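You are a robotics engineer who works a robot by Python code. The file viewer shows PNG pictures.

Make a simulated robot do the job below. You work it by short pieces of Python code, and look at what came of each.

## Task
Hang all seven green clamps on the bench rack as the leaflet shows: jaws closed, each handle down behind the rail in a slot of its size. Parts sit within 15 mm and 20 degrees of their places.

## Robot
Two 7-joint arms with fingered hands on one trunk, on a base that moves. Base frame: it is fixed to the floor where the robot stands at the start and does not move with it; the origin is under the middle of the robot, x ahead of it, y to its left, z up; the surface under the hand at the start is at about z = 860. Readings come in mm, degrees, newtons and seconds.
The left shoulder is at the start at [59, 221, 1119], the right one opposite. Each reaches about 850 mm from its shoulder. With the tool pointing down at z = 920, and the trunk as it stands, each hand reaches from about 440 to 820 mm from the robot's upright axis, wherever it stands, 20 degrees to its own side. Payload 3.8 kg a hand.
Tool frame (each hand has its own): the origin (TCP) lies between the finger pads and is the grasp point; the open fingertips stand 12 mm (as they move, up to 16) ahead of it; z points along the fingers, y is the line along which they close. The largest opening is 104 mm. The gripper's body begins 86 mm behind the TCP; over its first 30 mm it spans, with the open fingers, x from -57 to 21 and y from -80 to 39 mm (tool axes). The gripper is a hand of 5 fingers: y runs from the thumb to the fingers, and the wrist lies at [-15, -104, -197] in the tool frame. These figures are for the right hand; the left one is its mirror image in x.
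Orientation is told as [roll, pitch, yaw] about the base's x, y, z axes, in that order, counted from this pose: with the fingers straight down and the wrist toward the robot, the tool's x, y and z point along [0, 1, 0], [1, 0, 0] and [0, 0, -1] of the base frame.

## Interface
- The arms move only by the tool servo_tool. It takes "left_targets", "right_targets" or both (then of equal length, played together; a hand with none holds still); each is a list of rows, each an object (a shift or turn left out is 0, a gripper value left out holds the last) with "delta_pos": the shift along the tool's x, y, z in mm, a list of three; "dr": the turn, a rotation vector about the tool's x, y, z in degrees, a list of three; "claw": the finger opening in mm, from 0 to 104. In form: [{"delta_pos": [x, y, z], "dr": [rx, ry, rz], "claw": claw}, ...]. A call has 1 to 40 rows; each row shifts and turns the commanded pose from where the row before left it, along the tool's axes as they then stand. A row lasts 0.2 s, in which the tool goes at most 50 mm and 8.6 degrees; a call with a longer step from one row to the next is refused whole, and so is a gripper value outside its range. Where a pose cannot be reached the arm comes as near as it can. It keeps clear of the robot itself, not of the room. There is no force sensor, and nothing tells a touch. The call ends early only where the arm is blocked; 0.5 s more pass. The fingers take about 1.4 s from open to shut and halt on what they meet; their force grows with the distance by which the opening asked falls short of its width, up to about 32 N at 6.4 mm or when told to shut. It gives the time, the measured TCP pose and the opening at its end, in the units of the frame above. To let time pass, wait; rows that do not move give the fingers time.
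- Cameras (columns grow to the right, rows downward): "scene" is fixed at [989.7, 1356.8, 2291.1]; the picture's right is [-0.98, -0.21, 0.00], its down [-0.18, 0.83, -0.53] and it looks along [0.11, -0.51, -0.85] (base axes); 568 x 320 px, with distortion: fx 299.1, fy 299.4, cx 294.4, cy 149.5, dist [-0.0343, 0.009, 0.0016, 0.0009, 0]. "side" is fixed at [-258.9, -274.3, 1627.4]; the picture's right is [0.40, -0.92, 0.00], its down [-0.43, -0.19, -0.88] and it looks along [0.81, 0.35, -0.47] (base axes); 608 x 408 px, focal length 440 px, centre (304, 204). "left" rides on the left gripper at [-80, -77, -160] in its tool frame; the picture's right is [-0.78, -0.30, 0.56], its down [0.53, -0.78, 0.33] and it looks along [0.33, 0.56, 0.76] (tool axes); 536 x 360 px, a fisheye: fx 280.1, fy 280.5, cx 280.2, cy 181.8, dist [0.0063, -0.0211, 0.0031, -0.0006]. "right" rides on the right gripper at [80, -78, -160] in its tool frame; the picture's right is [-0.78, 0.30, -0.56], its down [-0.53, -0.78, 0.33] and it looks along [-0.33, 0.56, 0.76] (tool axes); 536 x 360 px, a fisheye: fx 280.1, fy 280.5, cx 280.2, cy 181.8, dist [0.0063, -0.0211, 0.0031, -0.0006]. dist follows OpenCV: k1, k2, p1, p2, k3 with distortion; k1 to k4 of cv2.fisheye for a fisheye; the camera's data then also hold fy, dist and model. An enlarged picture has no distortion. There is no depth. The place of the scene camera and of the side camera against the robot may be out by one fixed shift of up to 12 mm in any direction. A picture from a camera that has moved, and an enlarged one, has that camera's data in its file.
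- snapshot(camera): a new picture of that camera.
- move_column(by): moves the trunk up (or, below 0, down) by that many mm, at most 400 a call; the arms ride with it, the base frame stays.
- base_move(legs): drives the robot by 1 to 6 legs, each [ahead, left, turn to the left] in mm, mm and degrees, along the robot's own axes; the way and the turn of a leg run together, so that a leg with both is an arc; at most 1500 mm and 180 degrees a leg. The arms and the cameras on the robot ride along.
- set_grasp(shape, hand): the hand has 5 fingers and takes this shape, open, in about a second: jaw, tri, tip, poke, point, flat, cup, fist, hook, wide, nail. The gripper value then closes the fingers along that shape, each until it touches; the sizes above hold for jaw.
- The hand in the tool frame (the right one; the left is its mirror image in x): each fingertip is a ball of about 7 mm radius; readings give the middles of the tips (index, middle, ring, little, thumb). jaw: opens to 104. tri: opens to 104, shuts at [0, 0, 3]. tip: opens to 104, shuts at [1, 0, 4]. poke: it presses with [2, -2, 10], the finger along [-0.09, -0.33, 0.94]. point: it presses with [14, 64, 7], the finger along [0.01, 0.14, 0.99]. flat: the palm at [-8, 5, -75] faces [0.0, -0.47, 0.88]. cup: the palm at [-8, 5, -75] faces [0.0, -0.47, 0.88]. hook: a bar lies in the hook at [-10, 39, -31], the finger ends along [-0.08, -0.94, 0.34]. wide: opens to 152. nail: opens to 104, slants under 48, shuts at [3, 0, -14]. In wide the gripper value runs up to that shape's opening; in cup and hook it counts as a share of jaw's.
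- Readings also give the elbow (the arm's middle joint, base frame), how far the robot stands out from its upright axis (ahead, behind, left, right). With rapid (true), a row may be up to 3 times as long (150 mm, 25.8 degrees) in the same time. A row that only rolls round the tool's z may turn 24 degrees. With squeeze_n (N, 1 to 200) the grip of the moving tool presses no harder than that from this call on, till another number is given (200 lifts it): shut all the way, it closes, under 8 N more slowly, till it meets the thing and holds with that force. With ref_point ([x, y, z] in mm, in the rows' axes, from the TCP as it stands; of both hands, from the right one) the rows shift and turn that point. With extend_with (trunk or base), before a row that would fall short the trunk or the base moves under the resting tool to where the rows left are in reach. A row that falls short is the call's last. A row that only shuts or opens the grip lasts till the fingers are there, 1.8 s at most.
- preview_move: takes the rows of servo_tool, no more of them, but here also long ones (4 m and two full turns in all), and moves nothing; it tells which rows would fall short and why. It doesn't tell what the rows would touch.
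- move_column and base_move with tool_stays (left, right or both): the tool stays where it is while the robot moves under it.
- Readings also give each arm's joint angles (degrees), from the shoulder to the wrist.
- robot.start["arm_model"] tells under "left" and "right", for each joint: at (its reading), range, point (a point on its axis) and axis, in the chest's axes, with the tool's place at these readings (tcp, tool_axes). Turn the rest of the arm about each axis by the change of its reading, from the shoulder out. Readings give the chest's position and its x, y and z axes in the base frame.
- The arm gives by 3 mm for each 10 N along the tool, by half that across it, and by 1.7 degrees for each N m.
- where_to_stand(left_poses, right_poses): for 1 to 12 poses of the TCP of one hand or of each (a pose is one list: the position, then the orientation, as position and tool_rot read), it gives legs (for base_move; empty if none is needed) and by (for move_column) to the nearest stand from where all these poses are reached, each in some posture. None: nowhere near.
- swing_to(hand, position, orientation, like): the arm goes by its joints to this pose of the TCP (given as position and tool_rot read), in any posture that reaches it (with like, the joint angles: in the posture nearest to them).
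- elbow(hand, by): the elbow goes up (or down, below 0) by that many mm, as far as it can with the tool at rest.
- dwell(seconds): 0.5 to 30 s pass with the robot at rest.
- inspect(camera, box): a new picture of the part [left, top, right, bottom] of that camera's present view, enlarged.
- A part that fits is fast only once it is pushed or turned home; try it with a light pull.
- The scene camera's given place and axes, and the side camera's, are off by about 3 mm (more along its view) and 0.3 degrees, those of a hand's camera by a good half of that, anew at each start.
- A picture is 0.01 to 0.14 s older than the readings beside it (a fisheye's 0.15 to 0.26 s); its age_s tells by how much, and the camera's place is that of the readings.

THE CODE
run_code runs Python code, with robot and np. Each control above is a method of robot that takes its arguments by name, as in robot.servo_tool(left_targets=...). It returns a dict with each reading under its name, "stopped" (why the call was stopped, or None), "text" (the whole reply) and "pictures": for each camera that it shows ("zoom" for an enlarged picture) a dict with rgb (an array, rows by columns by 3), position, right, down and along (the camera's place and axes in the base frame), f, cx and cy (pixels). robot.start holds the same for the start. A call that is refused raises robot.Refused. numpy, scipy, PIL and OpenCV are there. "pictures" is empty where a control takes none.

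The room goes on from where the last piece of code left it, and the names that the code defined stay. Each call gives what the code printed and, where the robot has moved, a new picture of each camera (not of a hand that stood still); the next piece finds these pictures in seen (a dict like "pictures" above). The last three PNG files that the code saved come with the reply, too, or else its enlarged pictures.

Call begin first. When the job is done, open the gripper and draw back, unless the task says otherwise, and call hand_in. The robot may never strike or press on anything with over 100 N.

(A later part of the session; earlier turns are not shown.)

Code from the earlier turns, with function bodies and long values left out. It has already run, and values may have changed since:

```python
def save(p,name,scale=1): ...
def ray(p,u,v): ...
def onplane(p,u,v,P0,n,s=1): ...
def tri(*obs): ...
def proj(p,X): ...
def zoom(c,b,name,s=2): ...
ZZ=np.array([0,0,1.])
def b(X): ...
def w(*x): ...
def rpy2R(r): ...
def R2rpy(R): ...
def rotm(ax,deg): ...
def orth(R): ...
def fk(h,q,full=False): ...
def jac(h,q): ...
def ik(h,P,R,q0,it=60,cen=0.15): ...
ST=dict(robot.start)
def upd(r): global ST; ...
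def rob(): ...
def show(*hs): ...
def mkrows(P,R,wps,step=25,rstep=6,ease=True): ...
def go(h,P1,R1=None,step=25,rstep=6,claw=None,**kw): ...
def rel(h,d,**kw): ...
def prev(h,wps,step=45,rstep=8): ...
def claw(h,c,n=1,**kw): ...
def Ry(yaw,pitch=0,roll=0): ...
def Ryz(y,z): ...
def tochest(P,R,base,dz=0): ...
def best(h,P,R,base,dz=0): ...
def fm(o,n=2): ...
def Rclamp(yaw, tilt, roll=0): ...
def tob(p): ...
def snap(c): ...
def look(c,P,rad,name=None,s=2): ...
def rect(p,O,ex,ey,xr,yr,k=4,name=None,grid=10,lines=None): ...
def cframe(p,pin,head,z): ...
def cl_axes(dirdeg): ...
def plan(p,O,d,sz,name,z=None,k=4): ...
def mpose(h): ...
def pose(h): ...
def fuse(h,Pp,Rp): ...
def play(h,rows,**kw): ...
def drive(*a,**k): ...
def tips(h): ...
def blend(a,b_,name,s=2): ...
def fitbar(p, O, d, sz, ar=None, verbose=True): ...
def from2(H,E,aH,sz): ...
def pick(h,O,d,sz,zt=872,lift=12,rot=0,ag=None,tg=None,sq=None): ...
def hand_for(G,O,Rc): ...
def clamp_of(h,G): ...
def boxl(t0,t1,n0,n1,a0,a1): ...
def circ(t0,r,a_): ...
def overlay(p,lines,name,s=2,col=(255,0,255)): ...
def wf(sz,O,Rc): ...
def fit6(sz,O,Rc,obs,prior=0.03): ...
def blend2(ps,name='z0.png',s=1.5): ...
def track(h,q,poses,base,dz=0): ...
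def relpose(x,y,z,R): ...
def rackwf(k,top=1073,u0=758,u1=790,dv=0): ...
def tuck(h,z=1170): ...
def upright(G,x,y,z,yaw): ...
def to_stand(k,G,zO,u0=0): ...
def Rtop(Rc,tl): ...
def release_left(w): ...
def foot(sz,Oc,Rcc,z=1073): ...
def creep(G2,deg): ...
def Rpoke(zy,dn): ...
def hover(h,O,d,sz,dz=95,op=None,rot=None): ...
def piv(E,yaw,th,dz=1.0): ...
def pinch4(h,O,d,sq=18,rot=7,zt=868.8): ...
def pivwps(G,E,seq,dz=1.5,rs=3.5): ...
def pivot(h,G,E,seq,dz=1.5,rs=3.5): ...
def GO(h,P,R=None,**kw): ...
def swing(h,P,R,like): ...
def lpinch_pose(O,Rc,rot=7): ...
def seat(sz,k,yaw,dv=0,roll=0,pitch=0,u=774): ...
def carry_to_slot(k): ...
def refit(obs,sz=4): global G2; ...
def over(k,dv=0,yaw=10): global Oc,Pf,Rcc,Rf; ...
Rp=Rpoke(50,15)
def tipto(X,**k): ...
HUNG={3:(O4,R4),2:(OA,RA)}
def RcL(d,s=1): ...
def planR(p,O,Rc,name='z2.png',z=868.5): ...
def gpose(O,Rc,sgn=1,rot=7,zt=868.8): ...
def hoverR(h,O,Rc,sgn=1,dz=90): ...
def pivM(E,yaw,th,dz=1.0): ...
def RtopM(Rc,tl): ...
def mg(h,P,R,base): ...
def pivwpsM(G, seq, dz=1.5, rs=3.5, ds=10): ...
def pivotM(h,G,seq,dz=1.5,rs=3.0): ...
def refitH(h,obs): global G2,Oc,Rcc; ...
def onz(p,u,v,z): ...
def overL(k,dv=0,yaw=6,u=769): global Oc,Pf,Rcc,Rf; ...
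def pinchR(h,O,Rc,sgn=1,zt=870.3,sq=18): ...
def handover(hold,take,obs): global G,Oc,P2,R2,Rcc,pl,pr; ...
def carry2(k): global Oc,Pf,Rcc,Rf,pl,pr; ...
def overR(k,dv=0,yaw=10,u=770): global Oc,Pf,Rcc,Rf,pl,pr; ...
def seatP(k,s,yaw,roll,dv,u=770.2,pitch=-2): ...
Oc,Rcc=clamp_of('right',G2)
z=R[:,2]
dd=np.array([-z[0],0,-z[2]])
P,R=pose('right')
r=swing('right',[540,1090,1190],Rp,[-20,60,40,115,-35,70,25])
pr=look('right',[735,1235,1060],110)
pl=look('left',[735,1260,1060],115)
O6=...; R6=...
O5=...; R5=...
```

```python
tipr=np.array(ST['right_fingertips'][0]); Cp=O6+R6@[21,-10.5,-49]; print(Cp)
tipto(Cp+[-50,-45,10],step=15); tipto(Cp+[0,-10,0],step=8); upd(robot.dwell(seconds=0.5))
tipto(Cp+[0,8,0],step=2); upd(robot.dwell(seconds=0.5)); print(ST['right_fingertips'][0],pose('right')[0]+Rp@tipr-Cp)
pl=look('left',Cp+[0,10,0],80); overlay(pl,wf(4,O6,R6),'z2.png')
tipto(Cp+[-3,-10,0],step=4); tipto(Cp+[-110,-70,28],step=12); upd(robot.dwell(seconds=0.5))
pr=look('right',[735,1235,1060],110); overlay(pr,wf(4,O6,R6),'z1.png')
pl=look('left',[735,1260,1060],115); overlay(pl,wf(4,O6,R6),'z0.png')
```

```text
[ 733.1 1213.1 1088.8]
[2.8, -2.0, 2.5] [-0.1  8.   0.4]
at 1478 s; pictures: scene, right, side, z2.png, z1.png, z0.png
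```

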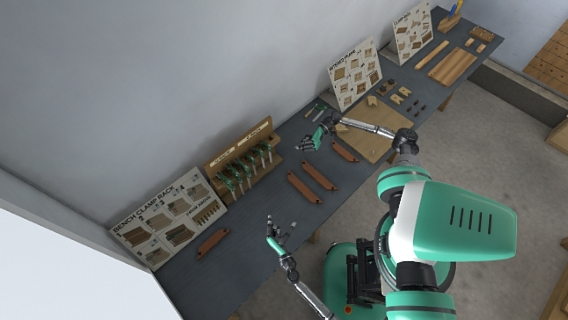

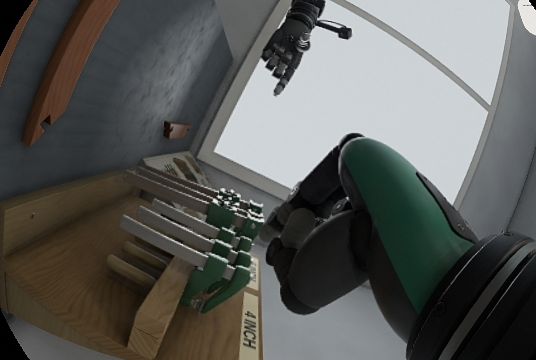

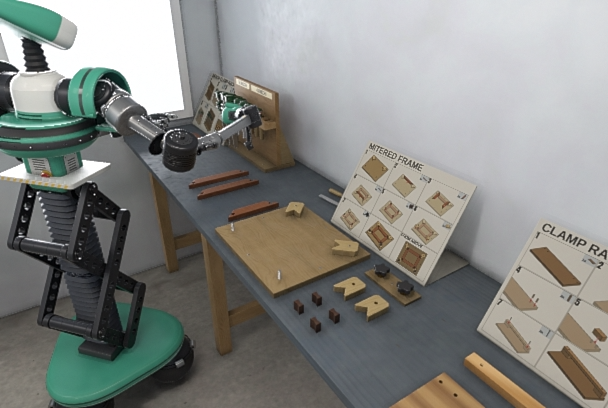

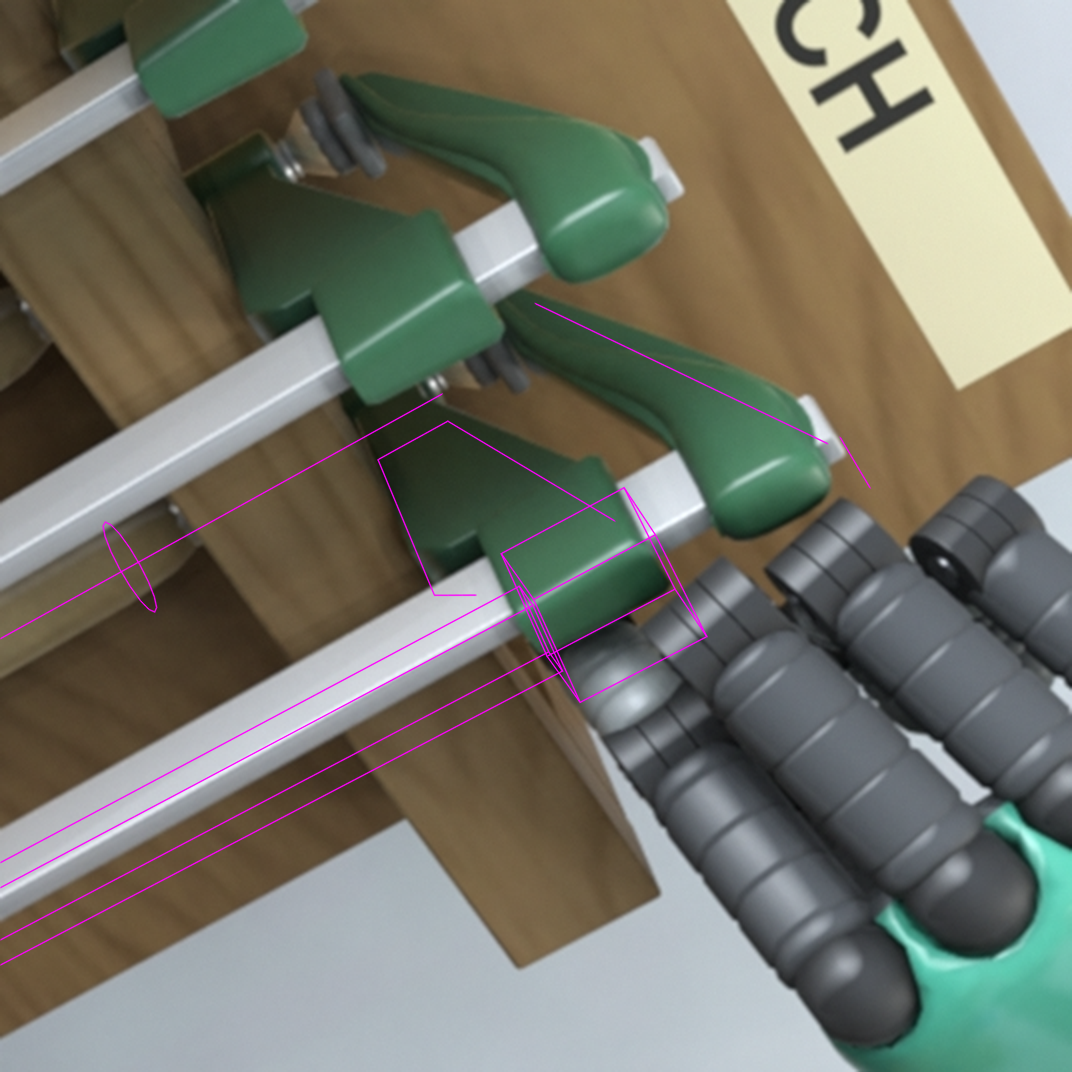

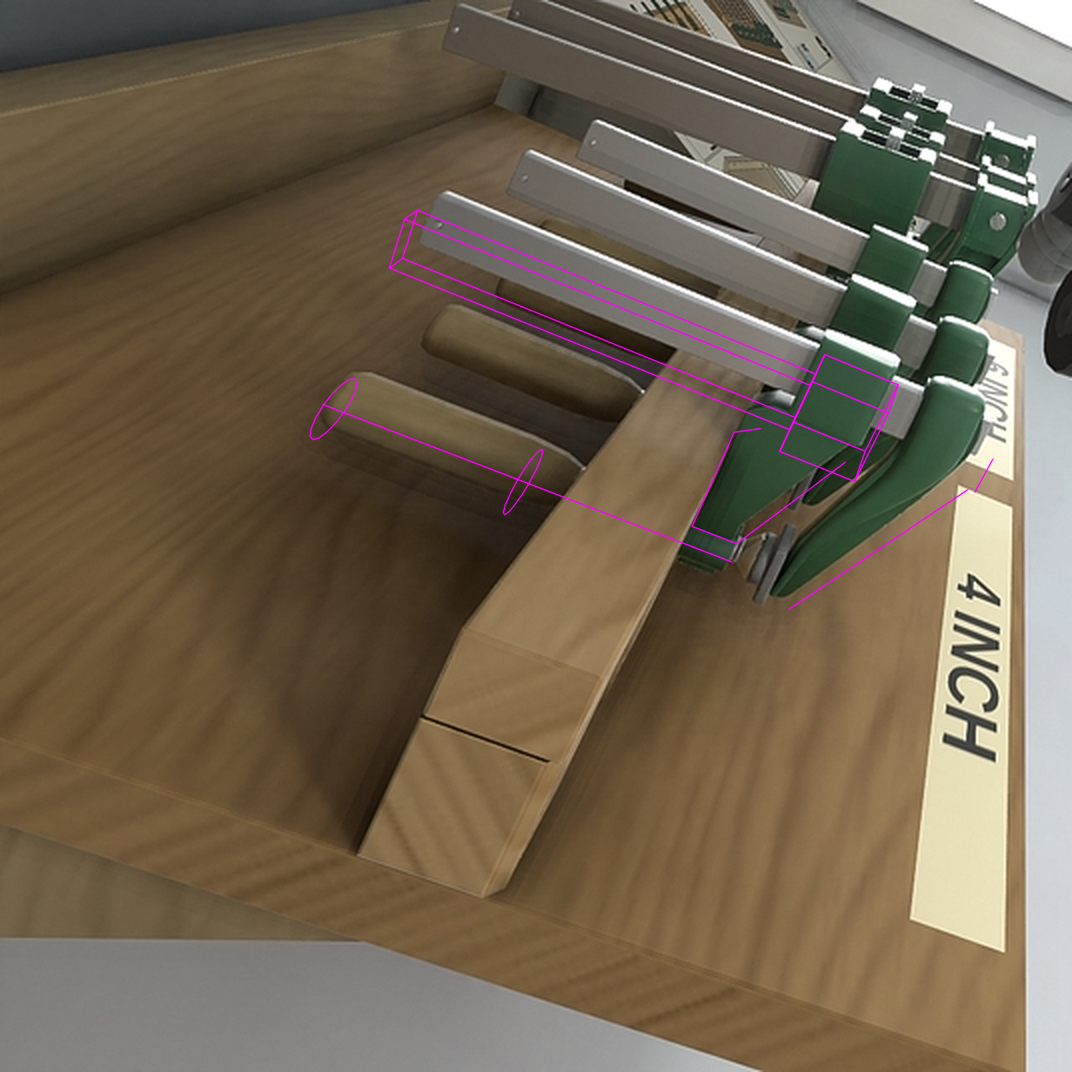

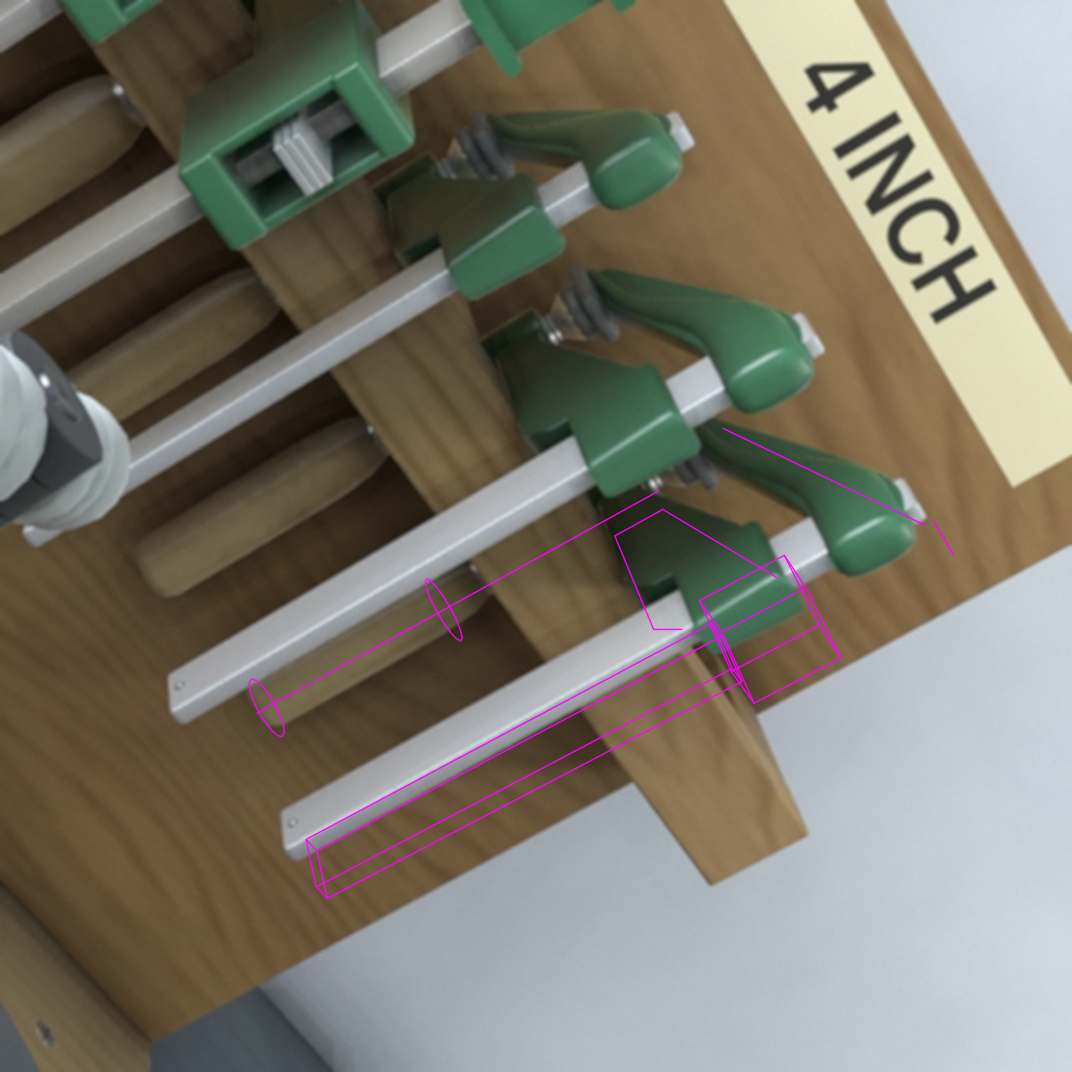

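```python
O6,R6=fit6(4,O6,R6,[(pr,'top',984,432),(pr,'pin-',440,225),(pr,'pad',770,562),(pr,'hc',352,399),(pl,'top',911,498),(pl,'pin+',292,822),(pl,'hc',275,700)],prior=0.02)
print(O6+R6@[57.5,0,-64]); HUNG[5]=(O6,R6); HUNG[4]=(O5,R5)
GO('right',[530,1080,1210],Rp,step=20)
Pk,Rk=relpose(400,-330,1250,Ry(60,-10)); GO('right',[520,1150,1230],Ry(100,0,-20),step=25); upd(robot.set_grasp(shape='jaw',hand='right'))
r=swing('right',Pk,Rk,[38,78,-16,104,112,-67,-44]); print(r['stopped']); show()
GO('left',*relpose(420,150,1120,Ry(-15,0,-85)),step=25,rstep=6)
r=drive(-20,1190,0,turn_first=True); r=drive(-10,760,0); print(r.get('stopped')); show()
GO('left',[600,800,1080],Ry(0,-25),step=25); upd(robot.dwell(seconds=0.5))
pl=look('left',[820,740,866],190); save(pl,'z0.png',2)
O3=np.array([813,682,866.5]); Rc3=RcL(-83,1); planR(pl,O3,Rc3)
rect(pl,[0,0,860],[0,-1,0],[1,0,0],(-960,-560),(620,940),k=2.5,name='z1.png',grid=20);
```

```text
O [ 706.6 1234.4 1137.1] rpy [-0.1 -1.2 -1. ] res [0.7 0.6 1.2 1.4 0.2 0.1 1.6]
[ 765.4 1233.2 1074.4]
None
t 1489.4 robot [   1.9 1193.6   41. ] chest [ -15.6 1180.2 1282.9] travel [-351.0, 105.0] out [534.0, 358.0, 377.0, 573.0]
left [ 430.6 1423.3 1070.1] rpy [-94.9  -0.1  30. ] gap 94.8 q [ 25.  20. -42.  91. 117. -24.   8.] elbow [ -85. 1519. 1031.]
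right [ 520.9 1207.  1250.5] rpy [  0.1 -10.2 100.8] gap 99.6 q [ 33.  87.  -5. 104. 125. -80. -39.] elbow [ 381.  845. 1278.]
None
t 1499.6 robot [-13.7 765.1   0.1] chest [ -32.2  765.8 1280.9] travel [-352.0, 104.0] out [484.0, 357.0, 537.0, 574.0]
left [ 407.5  914.9 1120. ] rpy [-84.9  -0.1 -14.9] gap 94.8 q [  4.  56. -10. 108. 137. -48.   6.] elbow [  42. 1229. 1114.]
right [ 390.   433.6 1248.9] rpy [  0.1 -10.3  59.5] gap 99.6 q [ 34.  87.  -6. 104. 125. -79. -39.] elbow [  42.  253. 1280.]
at 1504 s; pictures: scene, right, left, side, z0.png, z2.png, z1.png
```

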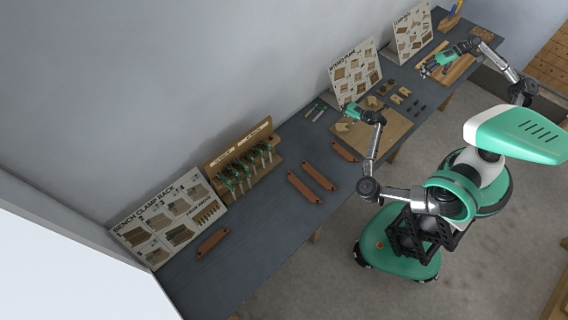

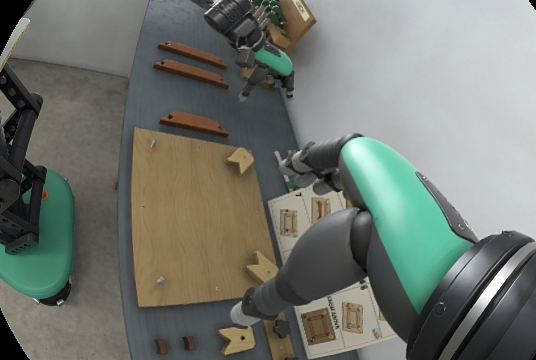

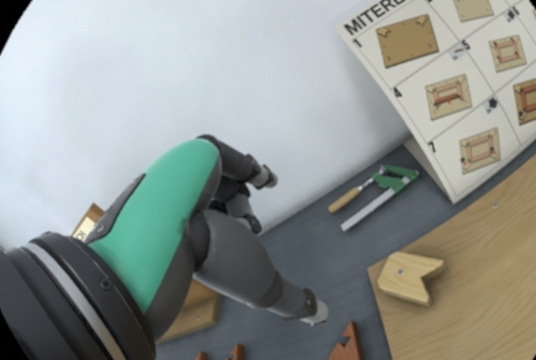

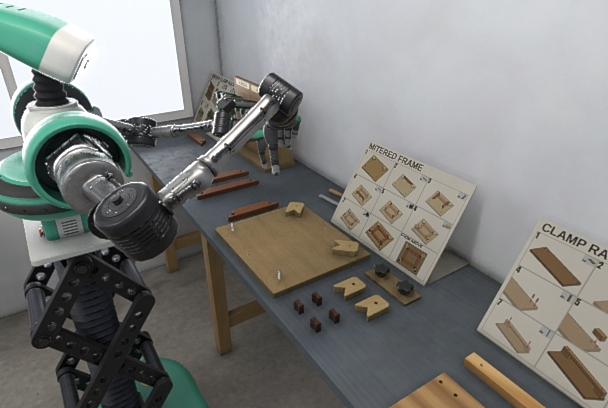

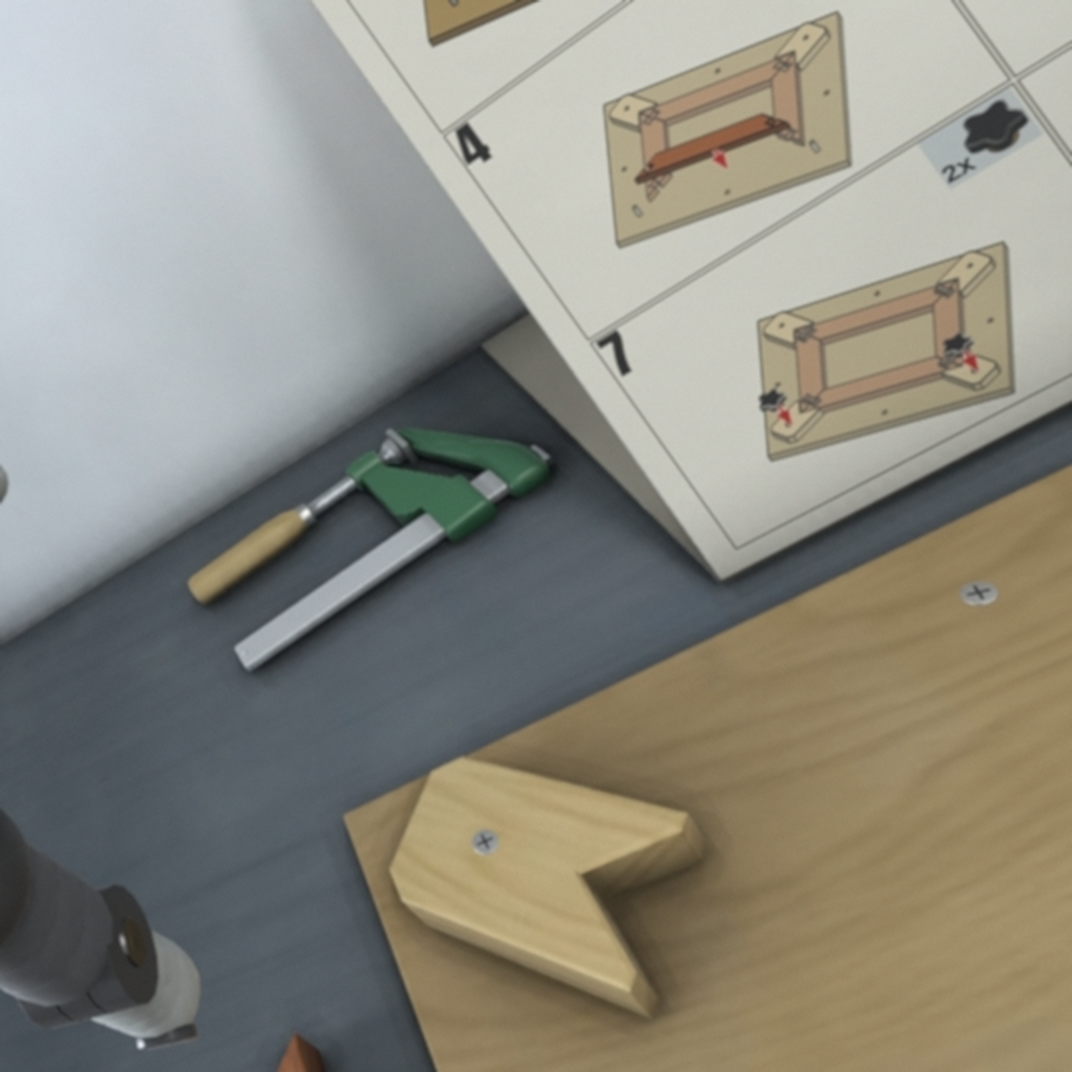

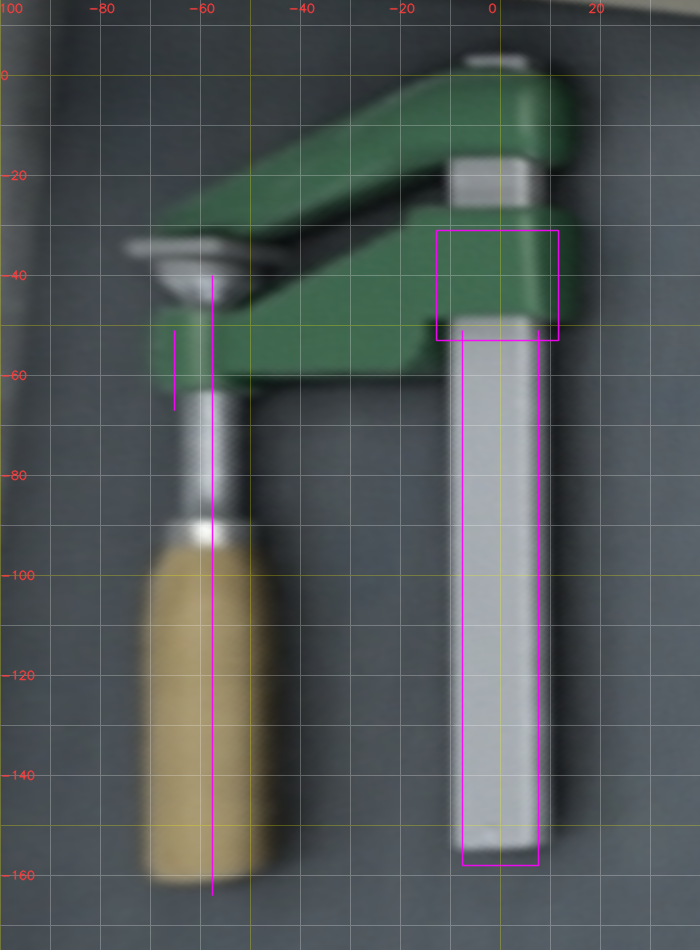

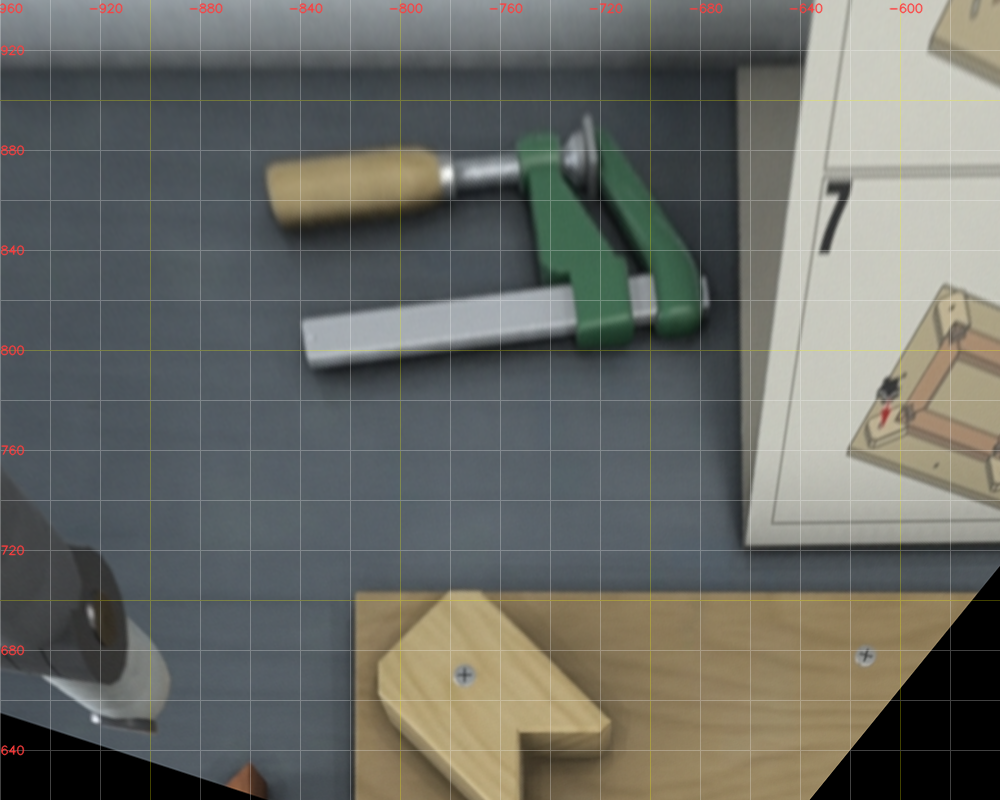

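```python
O3=O3+1.5*Rc3[:,0]+3.7*Rc3[:,2]; print(O3)
def barpose(O,Rc,zt=871.5):
    P=O-135*Rc[:,2]; P[2]=zt; return P,Ryz(Rc[:,0],-ZZ)
PB,RBr=barpose(O3,Rc3)
for base in ([15,740,-8],[15,780,-15],[15,700,0]):
    base=np.array(base,float); print(base,[[(round(m),np.round(q).astype(int).tolist()) for m,q in best('left',X,RBr,base)][:2] for X in (PB,np.array([700,1000,871.]))])
GO('left',[560,850,1100],Ry(0,-10),step=20)
r=drive(15,760,-12); print(r.get('stopped')); show()
```

```text
[814.9 678.5 866.5]
[ 15. 740.  -8.] [[], [(55, [48, 37, -53, 57, 38, -49, 36]), (43, [71, 42, -100, 57, -121, 37, -128])]]
[ 15. 780. -15.] [[], [(62, [40, 45, -48, 68, 33, -53, 45]), (40, [27, 17, 2, 68, 5, -62, 16])]]
[ 15. 700.   0.] [[], [(36, [58, 25, -61, 38, 47, -42, 23]), (35, [48, 12, -11, 38, 13, -50, 6])]]
None
t 1508.3 robot [ 19.8 761.2 -12.2] chest [  -4.1  767.1 1281.3] travel [-352.0, 104.0] out [633.0, 376.0, 428.0, 572.0]
left [ 593.2  723.4 1101.8] rpy [  0.   -9.8 -12.1] gap 94.8 q [ 62.  31. -56. 103.  29. -85.  54.] elbow [ 341. 1054. 1169.]
right [ 339.2  353.9 1250.4] rpy [  0.1 -10.2  47.6] gap 99.6 q [ 33.  87.  -6. 104. 125. -79. -39.] elbow [ -37.  250. 1280.]
at 1508 s; pictures: scene, right, left, side
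```

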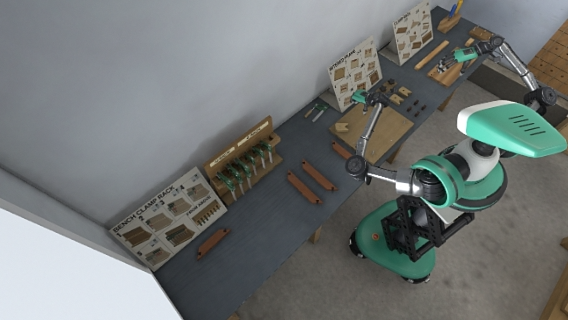

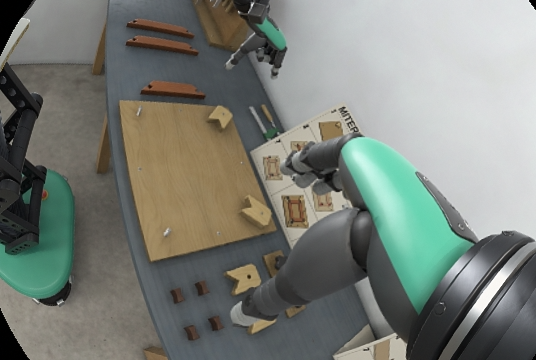

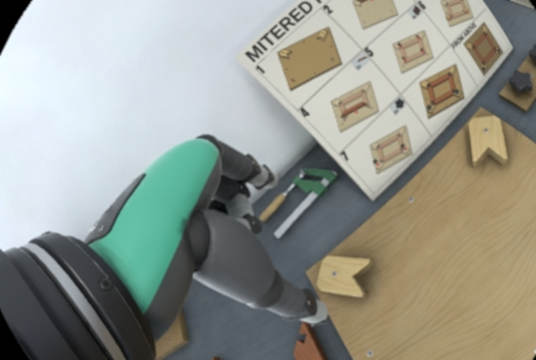

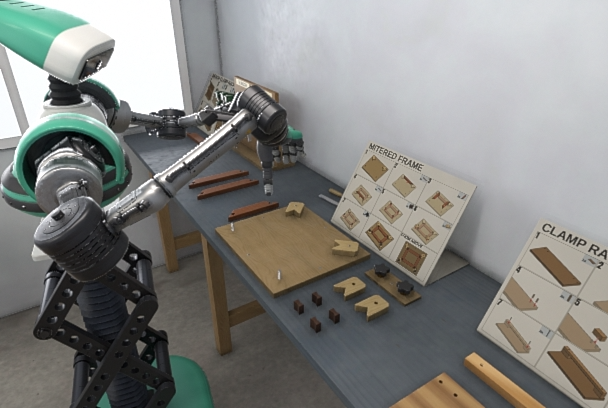

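```python
base=np.array([15,690,-28.]); print([[(round(m),np.round(q).astype(int).tolist()) for m,q in best('left',X,RBr,base)][:3] for X in (PB,np.array([700,1000,871.]))])
GO('left',*relpose(480,260,1130,Ry(10,-10)),step=25)
r=drive(15,690,-28); print(r.get('stopped')); show()
claw('left',34,n=3,squeeze_n=200)
rows=mkrows(*pose('left'),[(PB+[-40,20,130],RBr),(PB+[0,0,70],RBr),(PB,RBr),(PB+[-10,130,0],RBr),(np.array([700,1000,871.5]),RBr)],30,6,ease=False); tx=robot.preview_move(left_targets=rows)['text']; print(tx[:300])
if 'every row' in tx:
    GO('left',PB+[-40,20,130],RBr,step=20); GO('left',PB+[0,0,60],RBr,step=12); upd(robot.dwell(seconds=1)); show(); print(tips('left'))
    p=look('left',O3-80*Rc3[:,2]+25*Rc3[:,0],110); planR(p,O3,Rc3)
```

```text
[[(40, [42, 19, 8, 42, -4, -54, 20]), (40, [50, 37, -46, 42, 33, -49, 42]), (40, [69, 42, -98, 42, -117, 39, -124])], [(53, [6, 33, 23, 78, 20, -62, 10]), (36, [31, 79, -58, 78, -128, 36, -125]), (0, [-66, 120, 4, 78, 50, -13, 99])]]
None
t 1513.0 robot [ 15.  690.6 -27.9] chest [  -4.9  700.1 1282.1] travel [-352.0, 104.0] out [546.0, 391.0, 557.0, 574.0]
left [ 561.6  692.3 1128.8] rpy [  0.3 -10.1 -17.9] gap 94.8 q [ 50.  66. -40. 128.  43. -84.  58.] elbow [ 356. 1054. 1206.]
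right [ 212.4  210.8 1249.8] rpy [  0.1 -10.3  31.8] gap 99.6 q [ 34.  87.  -6. 104. 125. -79. -39.] elbow [-178.  215. 1281.]
every row is in reach
left fingertips at the last pose, as now bent (base frame): [[1154.0, 445.0, 868.0], [1134.0, 466.0, 919.0], [1138.0, 482.0, 927.0], [1142.0, 493.0, 933.0], [1112.0, 467.0, 869.0]]
t 1522.4 robot [ 15.  690.7 -27.8] chest [  -5.3  700.5 1280.9] travel [-352.0, 104.0] out [684.0, 391.0, 538.0, 573.0]
left [798.8 812.8 931.5] rpy [-0.  -0.1  6.9] gap 32.2 q [ 55.  42. -46.  52.  35. -58.  42.] elbow [ 390.  951. 1162.]
right [ 213.3  210.7 1250.1] rpy [  0.1 -10.2  31.7] gap 99.6 q [ 34.  87.  -6. 104. 125. -80. -39.] elbow [-178.  212. 1278.]
gap 32.2 idx [-1.1, 23.2, 3.4] mid [9.4, -4.7, -47.3] th [0.5, -23.6, 2.8]
at 1522 s; pictures: scene, right, left, side, z2.png
```

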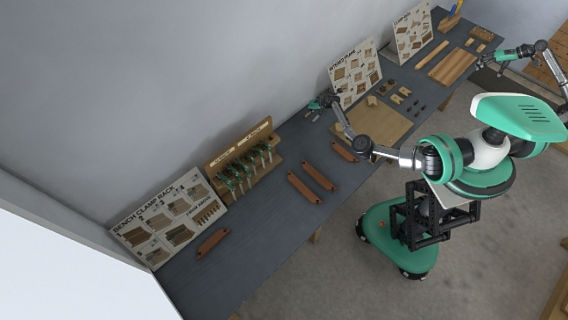

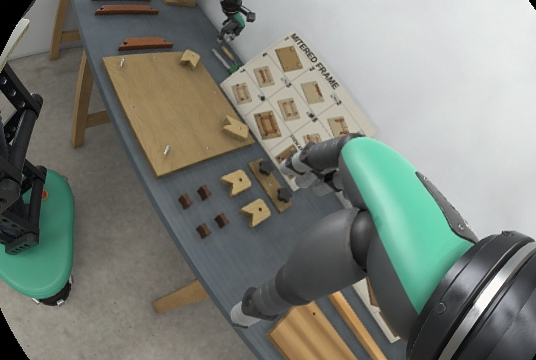

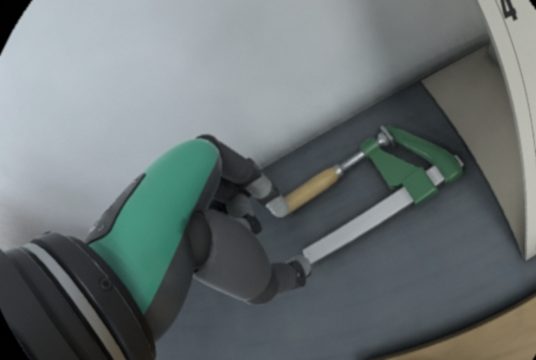

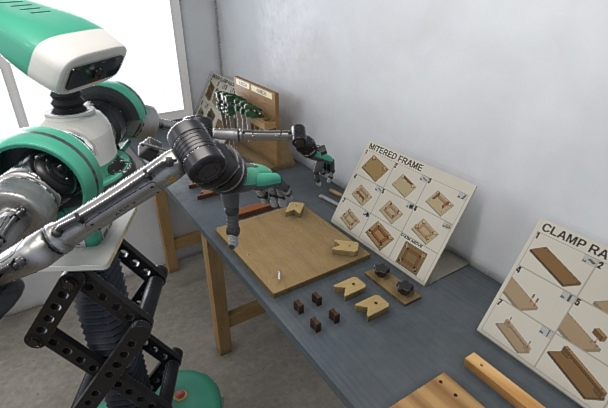

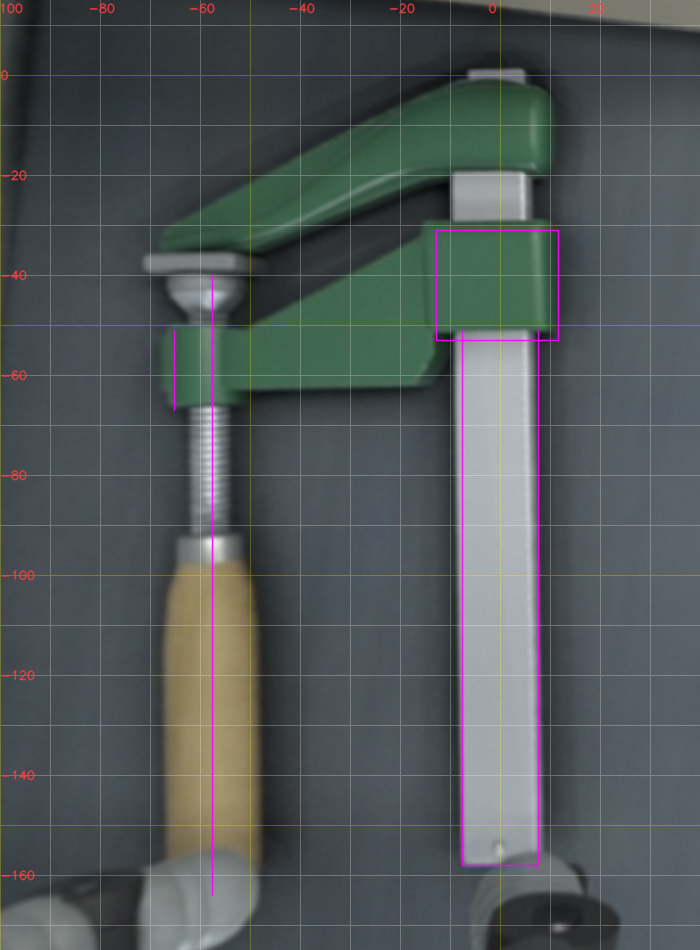

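```python
O3=O3+1.9*Rc3[:,0]+0.8*Rc3[:,2]; d3=-83+0.7; Rc3=RcL(d3,1); PB,RBr=barpose(O3,Rc3,zt=870.8)
GO('left',PB+[0,0,20],RBr,step=10); GO('left',PB+[0,0,5],RBr,step=4); print(mpose('left')[0]-PB,tips('left')); GO('left',PB,RBr,step=2); print(mpose('left')[0]-PB,tips('left'))
claw('left',0,n=5,squeeze_n=10); upd(robot.dwell(seconds=0.5)); print(mpose('left')[0]-PB,tips('left'))
P,R=pose('left'); G=(R.T@(O3-P),R.T@Rc3)
pl=look('left',O3+Rc3@[20,0,-90],95); overlay(pl,wf(4,O3,Rc3),'z2.png')
GO('left',P+[0,0,2],R,step=2); GO('left',P+[0,0,2]-40*Rc3[:,2],R,step=4); upd(robot.dwell(seconds=0.5)); print(tips('left'))
Oc,Rcc=clamp_of('left',G); pl=look('left',Oc+Rcc@[20,0,-80],100); overlay(pl,wf(4,Oc,Rcc),'z0.png')
```

```text
[-0.7 -1.   4.2] gap 32.2 idx [-1.1, 23.2, 3.4] mid [9.4, -4.7, -47.3] th [0.5, -23.6, 2.8]
[-1.  -0.   0.4] gap 36.2 idx [0.4, 23.8, 3.2] mid [9.4, -4.7, -47.3] th [0.5, -23.6, 2.8]
[-1.3  0.3  0.1] gap 16.9 idx [-1.6, 12.8, 3.2] mid [7.8, -1.8, -59.4] th [0.4, -13.6, 1.7]
gap 14.9 idx [-0.9, 11.6, 3.3] mid [7.8, -1.8, -59.4] th [-0.2, -12.8, 2.3]
at 1534 s; pictures: scene, left, side, z2.png, z0.png
```

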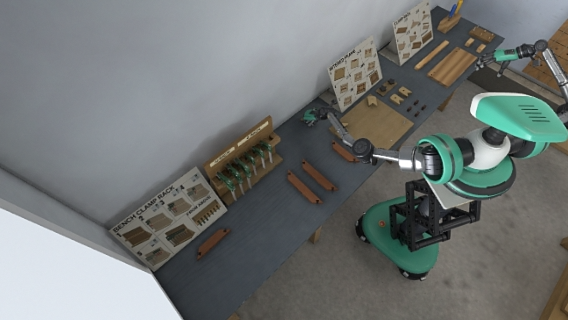

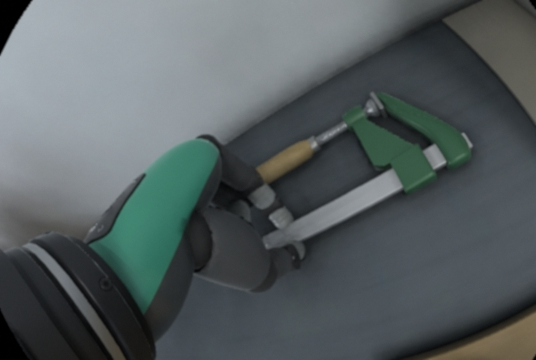

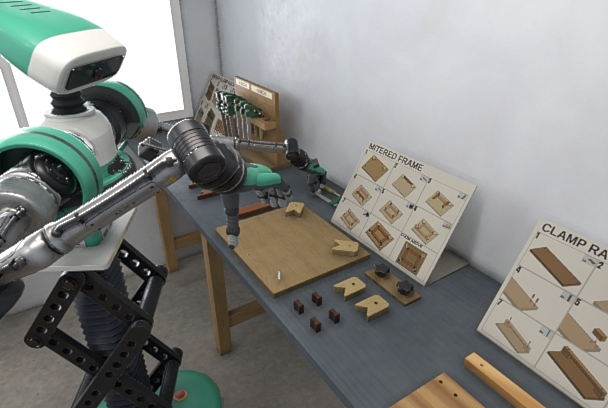

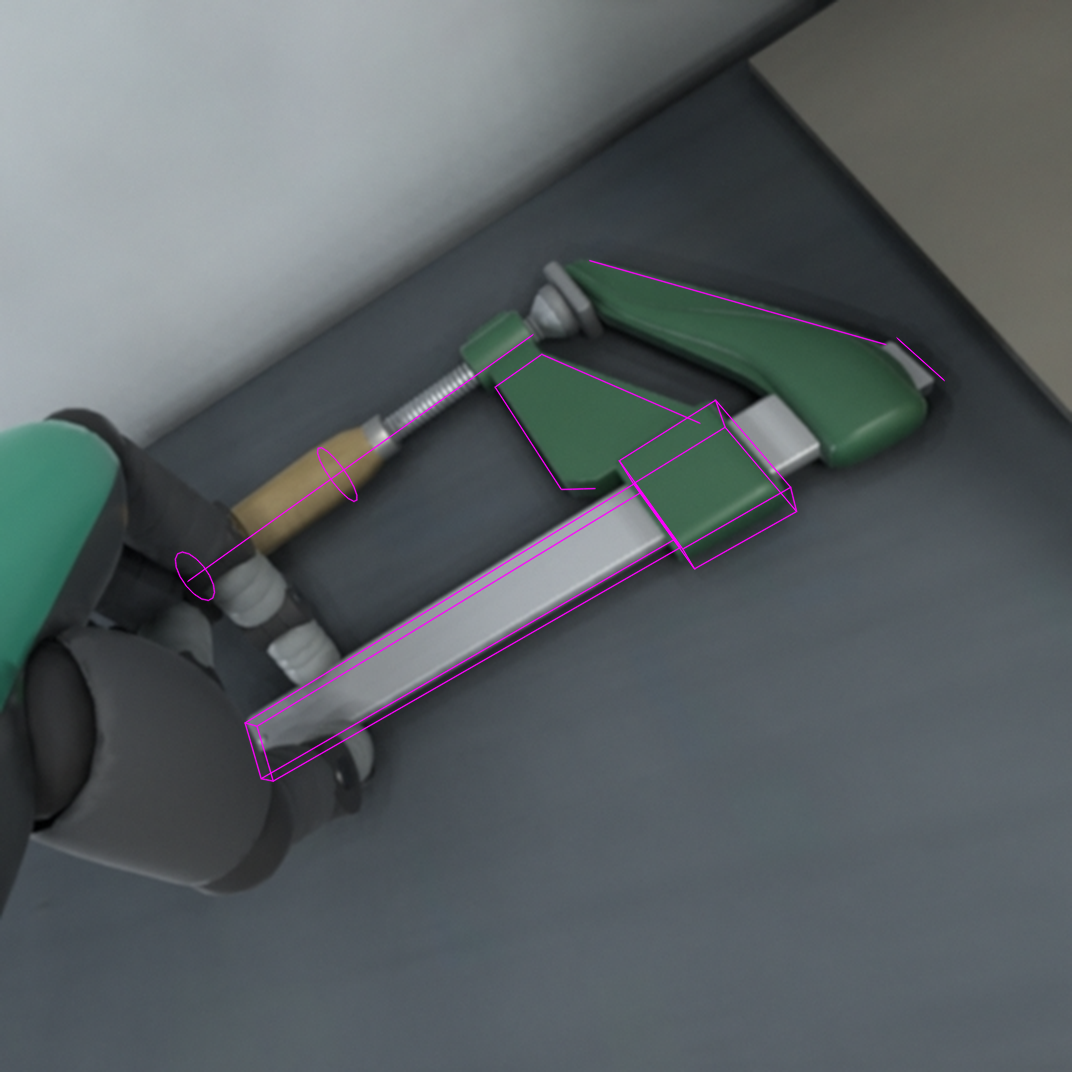

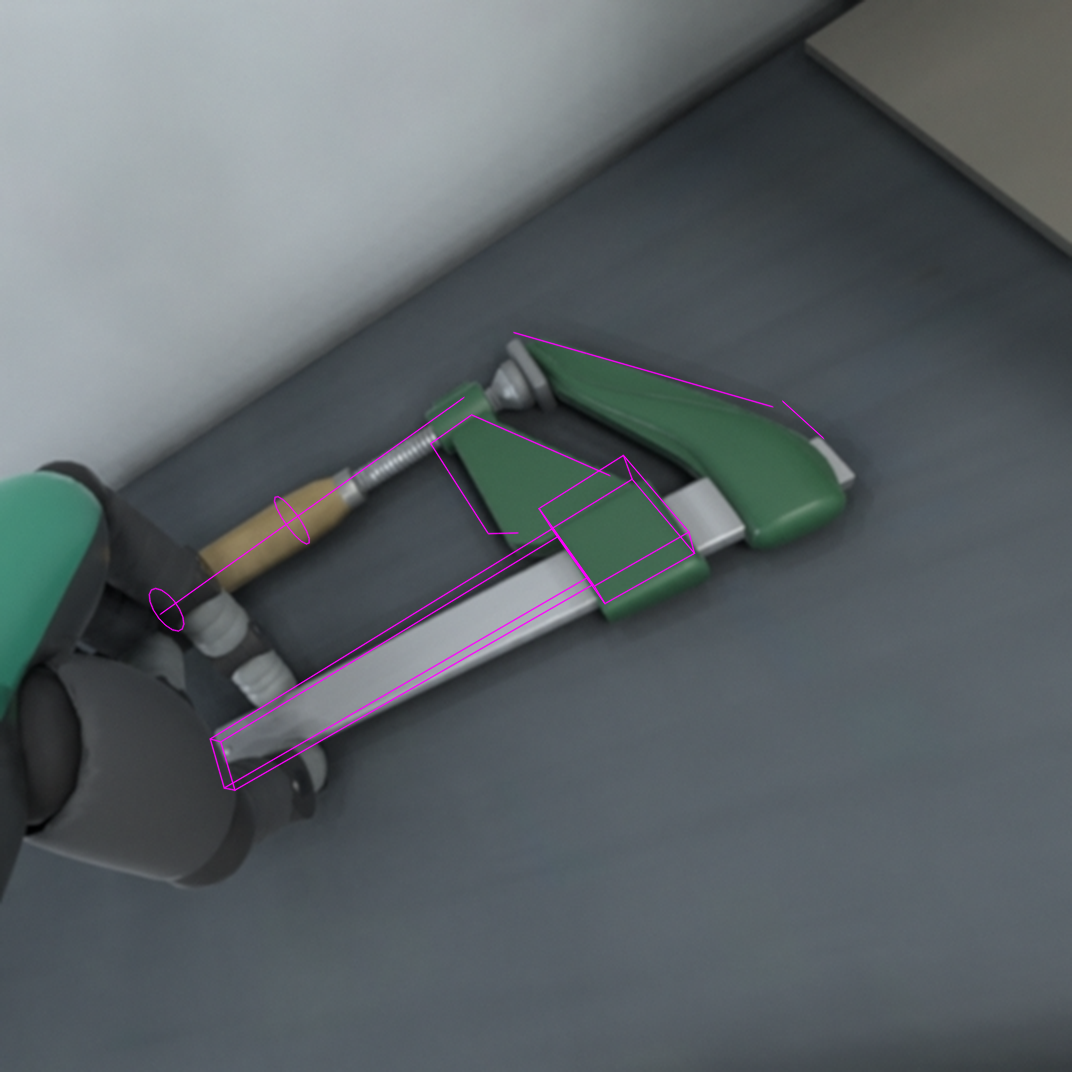

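```python
P,R=pose('left'); GO('left',[748,930,P[2]],R,step=6); upd(robot.dwell(seconds=0.5)); print(tips('left'))
Oc,Rcc=clamp_of('left',G); pl=look('left',Oc+Rcc@[20,0,-80],120); overlay(pl,wf(4,Oc,Rcc),'z0.png')
if 10<ST['left_finger_gap']<20:
    GO('left',[700,1010,P[2]],R,step=6); GO('left',[700,1010,P[2]-1.5],R,step=2); upd(robot.dwell(seconds=0.5)); print(tips('left'))
    Oc,Rcc=clamp_of('left',G); claw('left',32,n=3,squeeze_n=200); rel('left',[0,0,25],step=5); rel('left',[0,0,50],step=12); upd(robot.dwell(seconds=0.5))
    d3=np.degrees(np.arctan2(Rcc[1,2],Rcc[0,2])); O3=np.array([Oc[0],Oc[1],866.5]); Rc3=RcL(d3,1); print(O3,d3)
    p=look('left',O3-80*Rc3[:,2]+25*Rc3[:,0],130); planR(p,O3,Rc3)
```

```text
gap 14.5 idx [-1.1, 13.0, 2.9] mid [7.8, -1.8, -59.4] th [0.7, -12.4, 1.8]
gap 14.5 idx [-1.1, 13.0, 2.9] mid [7.8, -1.8, -59.4] th [0.7, -12.4, 1.8]
[717.8 876.4 866.5] -82.32438077013443
at 1549 s; pictures: scene, left, side, z0.png, z2.png
```

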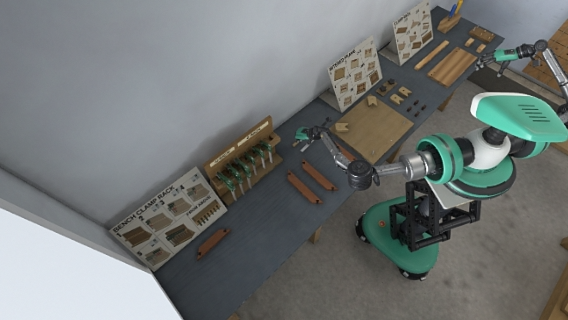

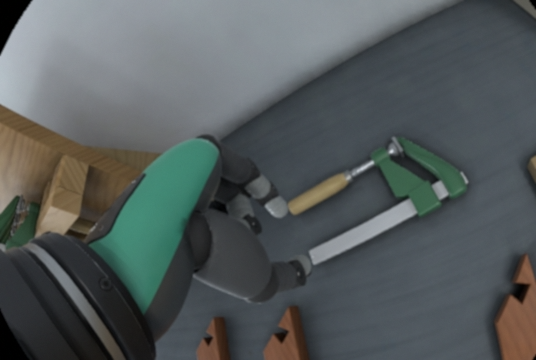

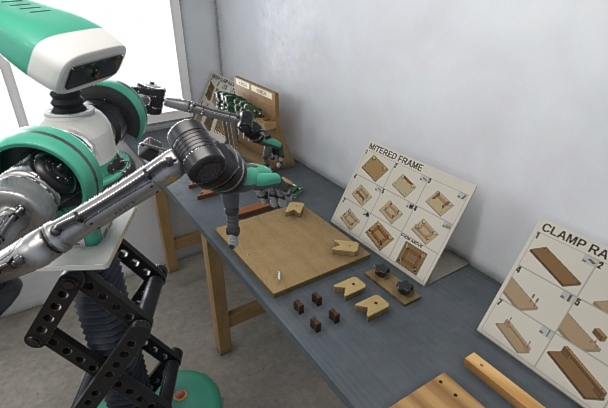

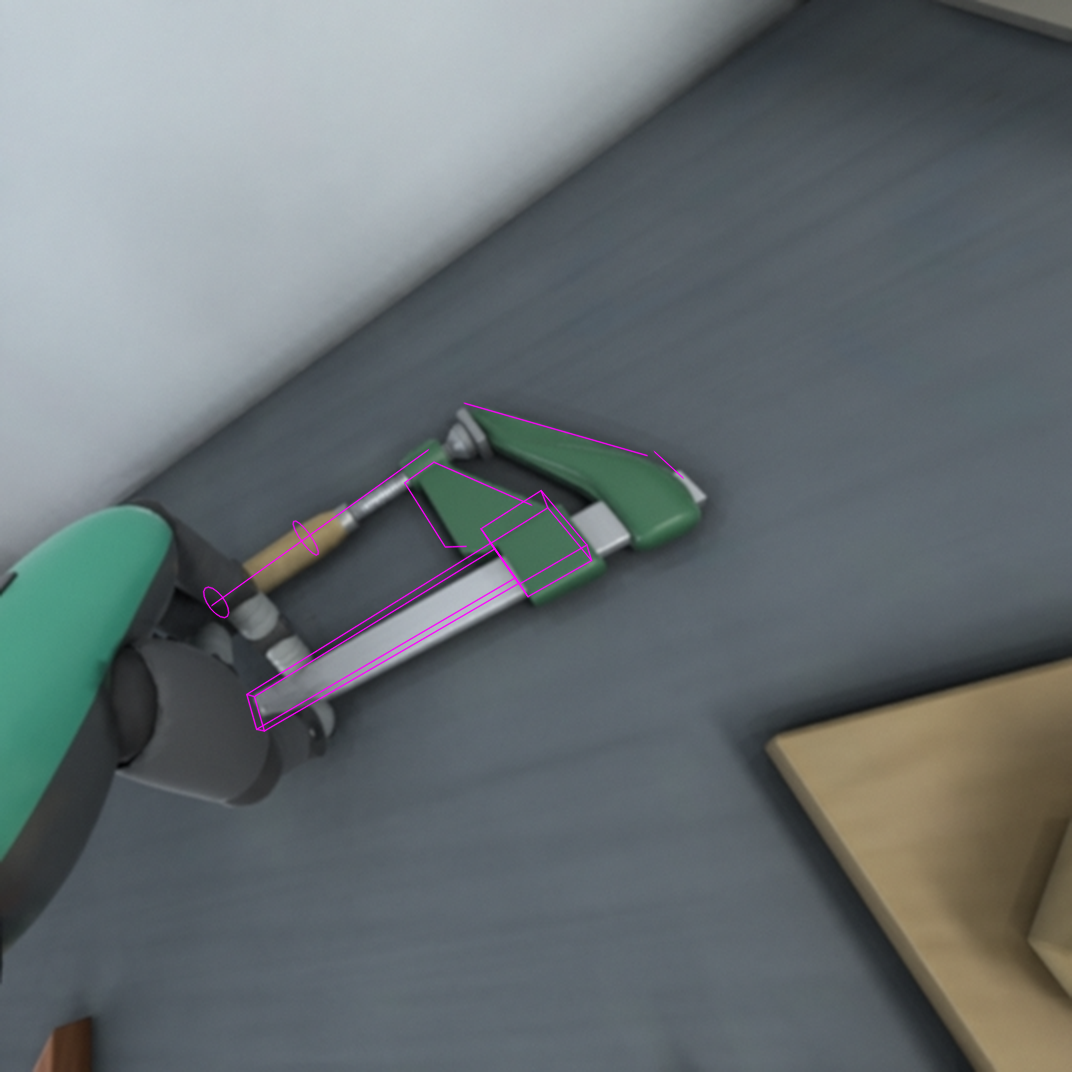

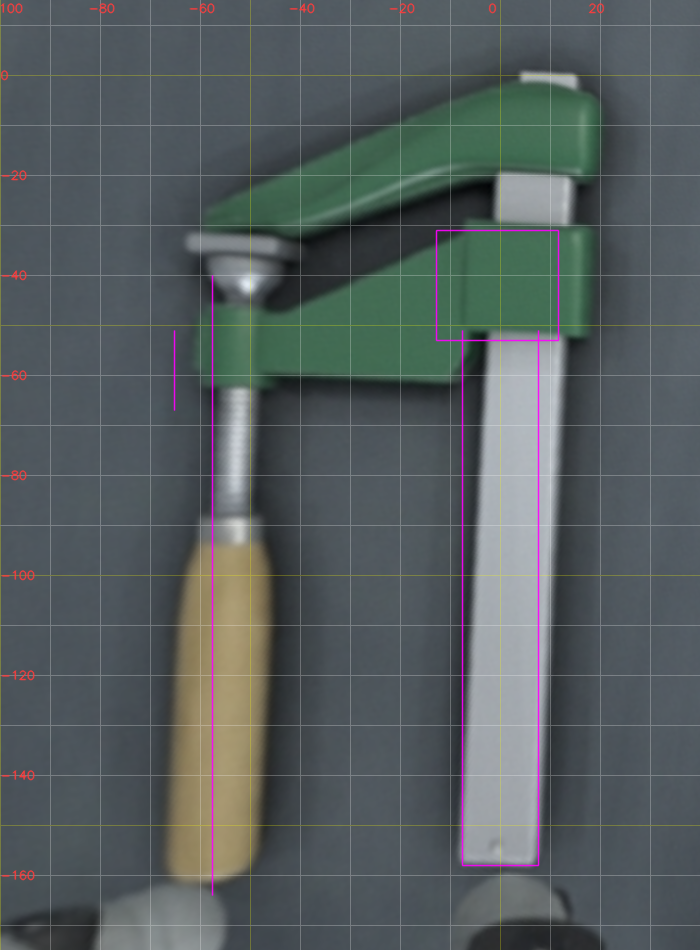

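```python
O3=O3-8.2*Rc3[:,0]+0.6*Rc3[:,2]; d3-=3.1; Rc3=RcL(d3,1); PG,RG=gpose(O3,Rc3,1,zt=870.3); E3=O3+Rc3@[57.5,0,-161]; Gt=(RG.T@(O3-PG),RG.T@Rc3); print(PG,E3)
for base in ([20,900,-5],[20,860,-5],[20,900,-12],[20,850,0]):
    base=np.array(base,float); Oh,Rh=piv([600,1000],-20,55)
    print(base,'pinch',mg('left',PG,RG,base),'piv',mg('left',*hand_for(Gt,Oh,Rh),base),'top',mg('right',Oh+Rh@[26.5,0,-48.5],Rtop(Rh,10),base))
```

```text
[732.5 928.7 870.3] [ 754.2 1039.7  866.5]
[ 20. 900.  -5.] pinch None piv (38, [18, 15, -4, 84, 66, -71, 11]) top (51, [56, 28, -83, 82, -55, 13, 106])
[ 20. 860.  -5.] pinch None piv (42, [17, 19, -1, 83, 70, -73, 8]) top (45, [61, 22, -89, 79, -50, 8, 106])
[ 20. 900. -12.] pinch (28, [59, 7, -58, 30, 22, -53, 56]) piv (41, [10, 18, 4, 91, 67, -72, 12]) top (41, [54, 18, -79, 74, -60, 20, 106])
[ 20. 850.   0.] pinch None piv (40, [23, 17, -6, 77, 71, -73, 5]) top (51, [63, 28, -93, 84, -43, 2, 103])
at 1549 s; pictures: none, as the robot has not moved
```

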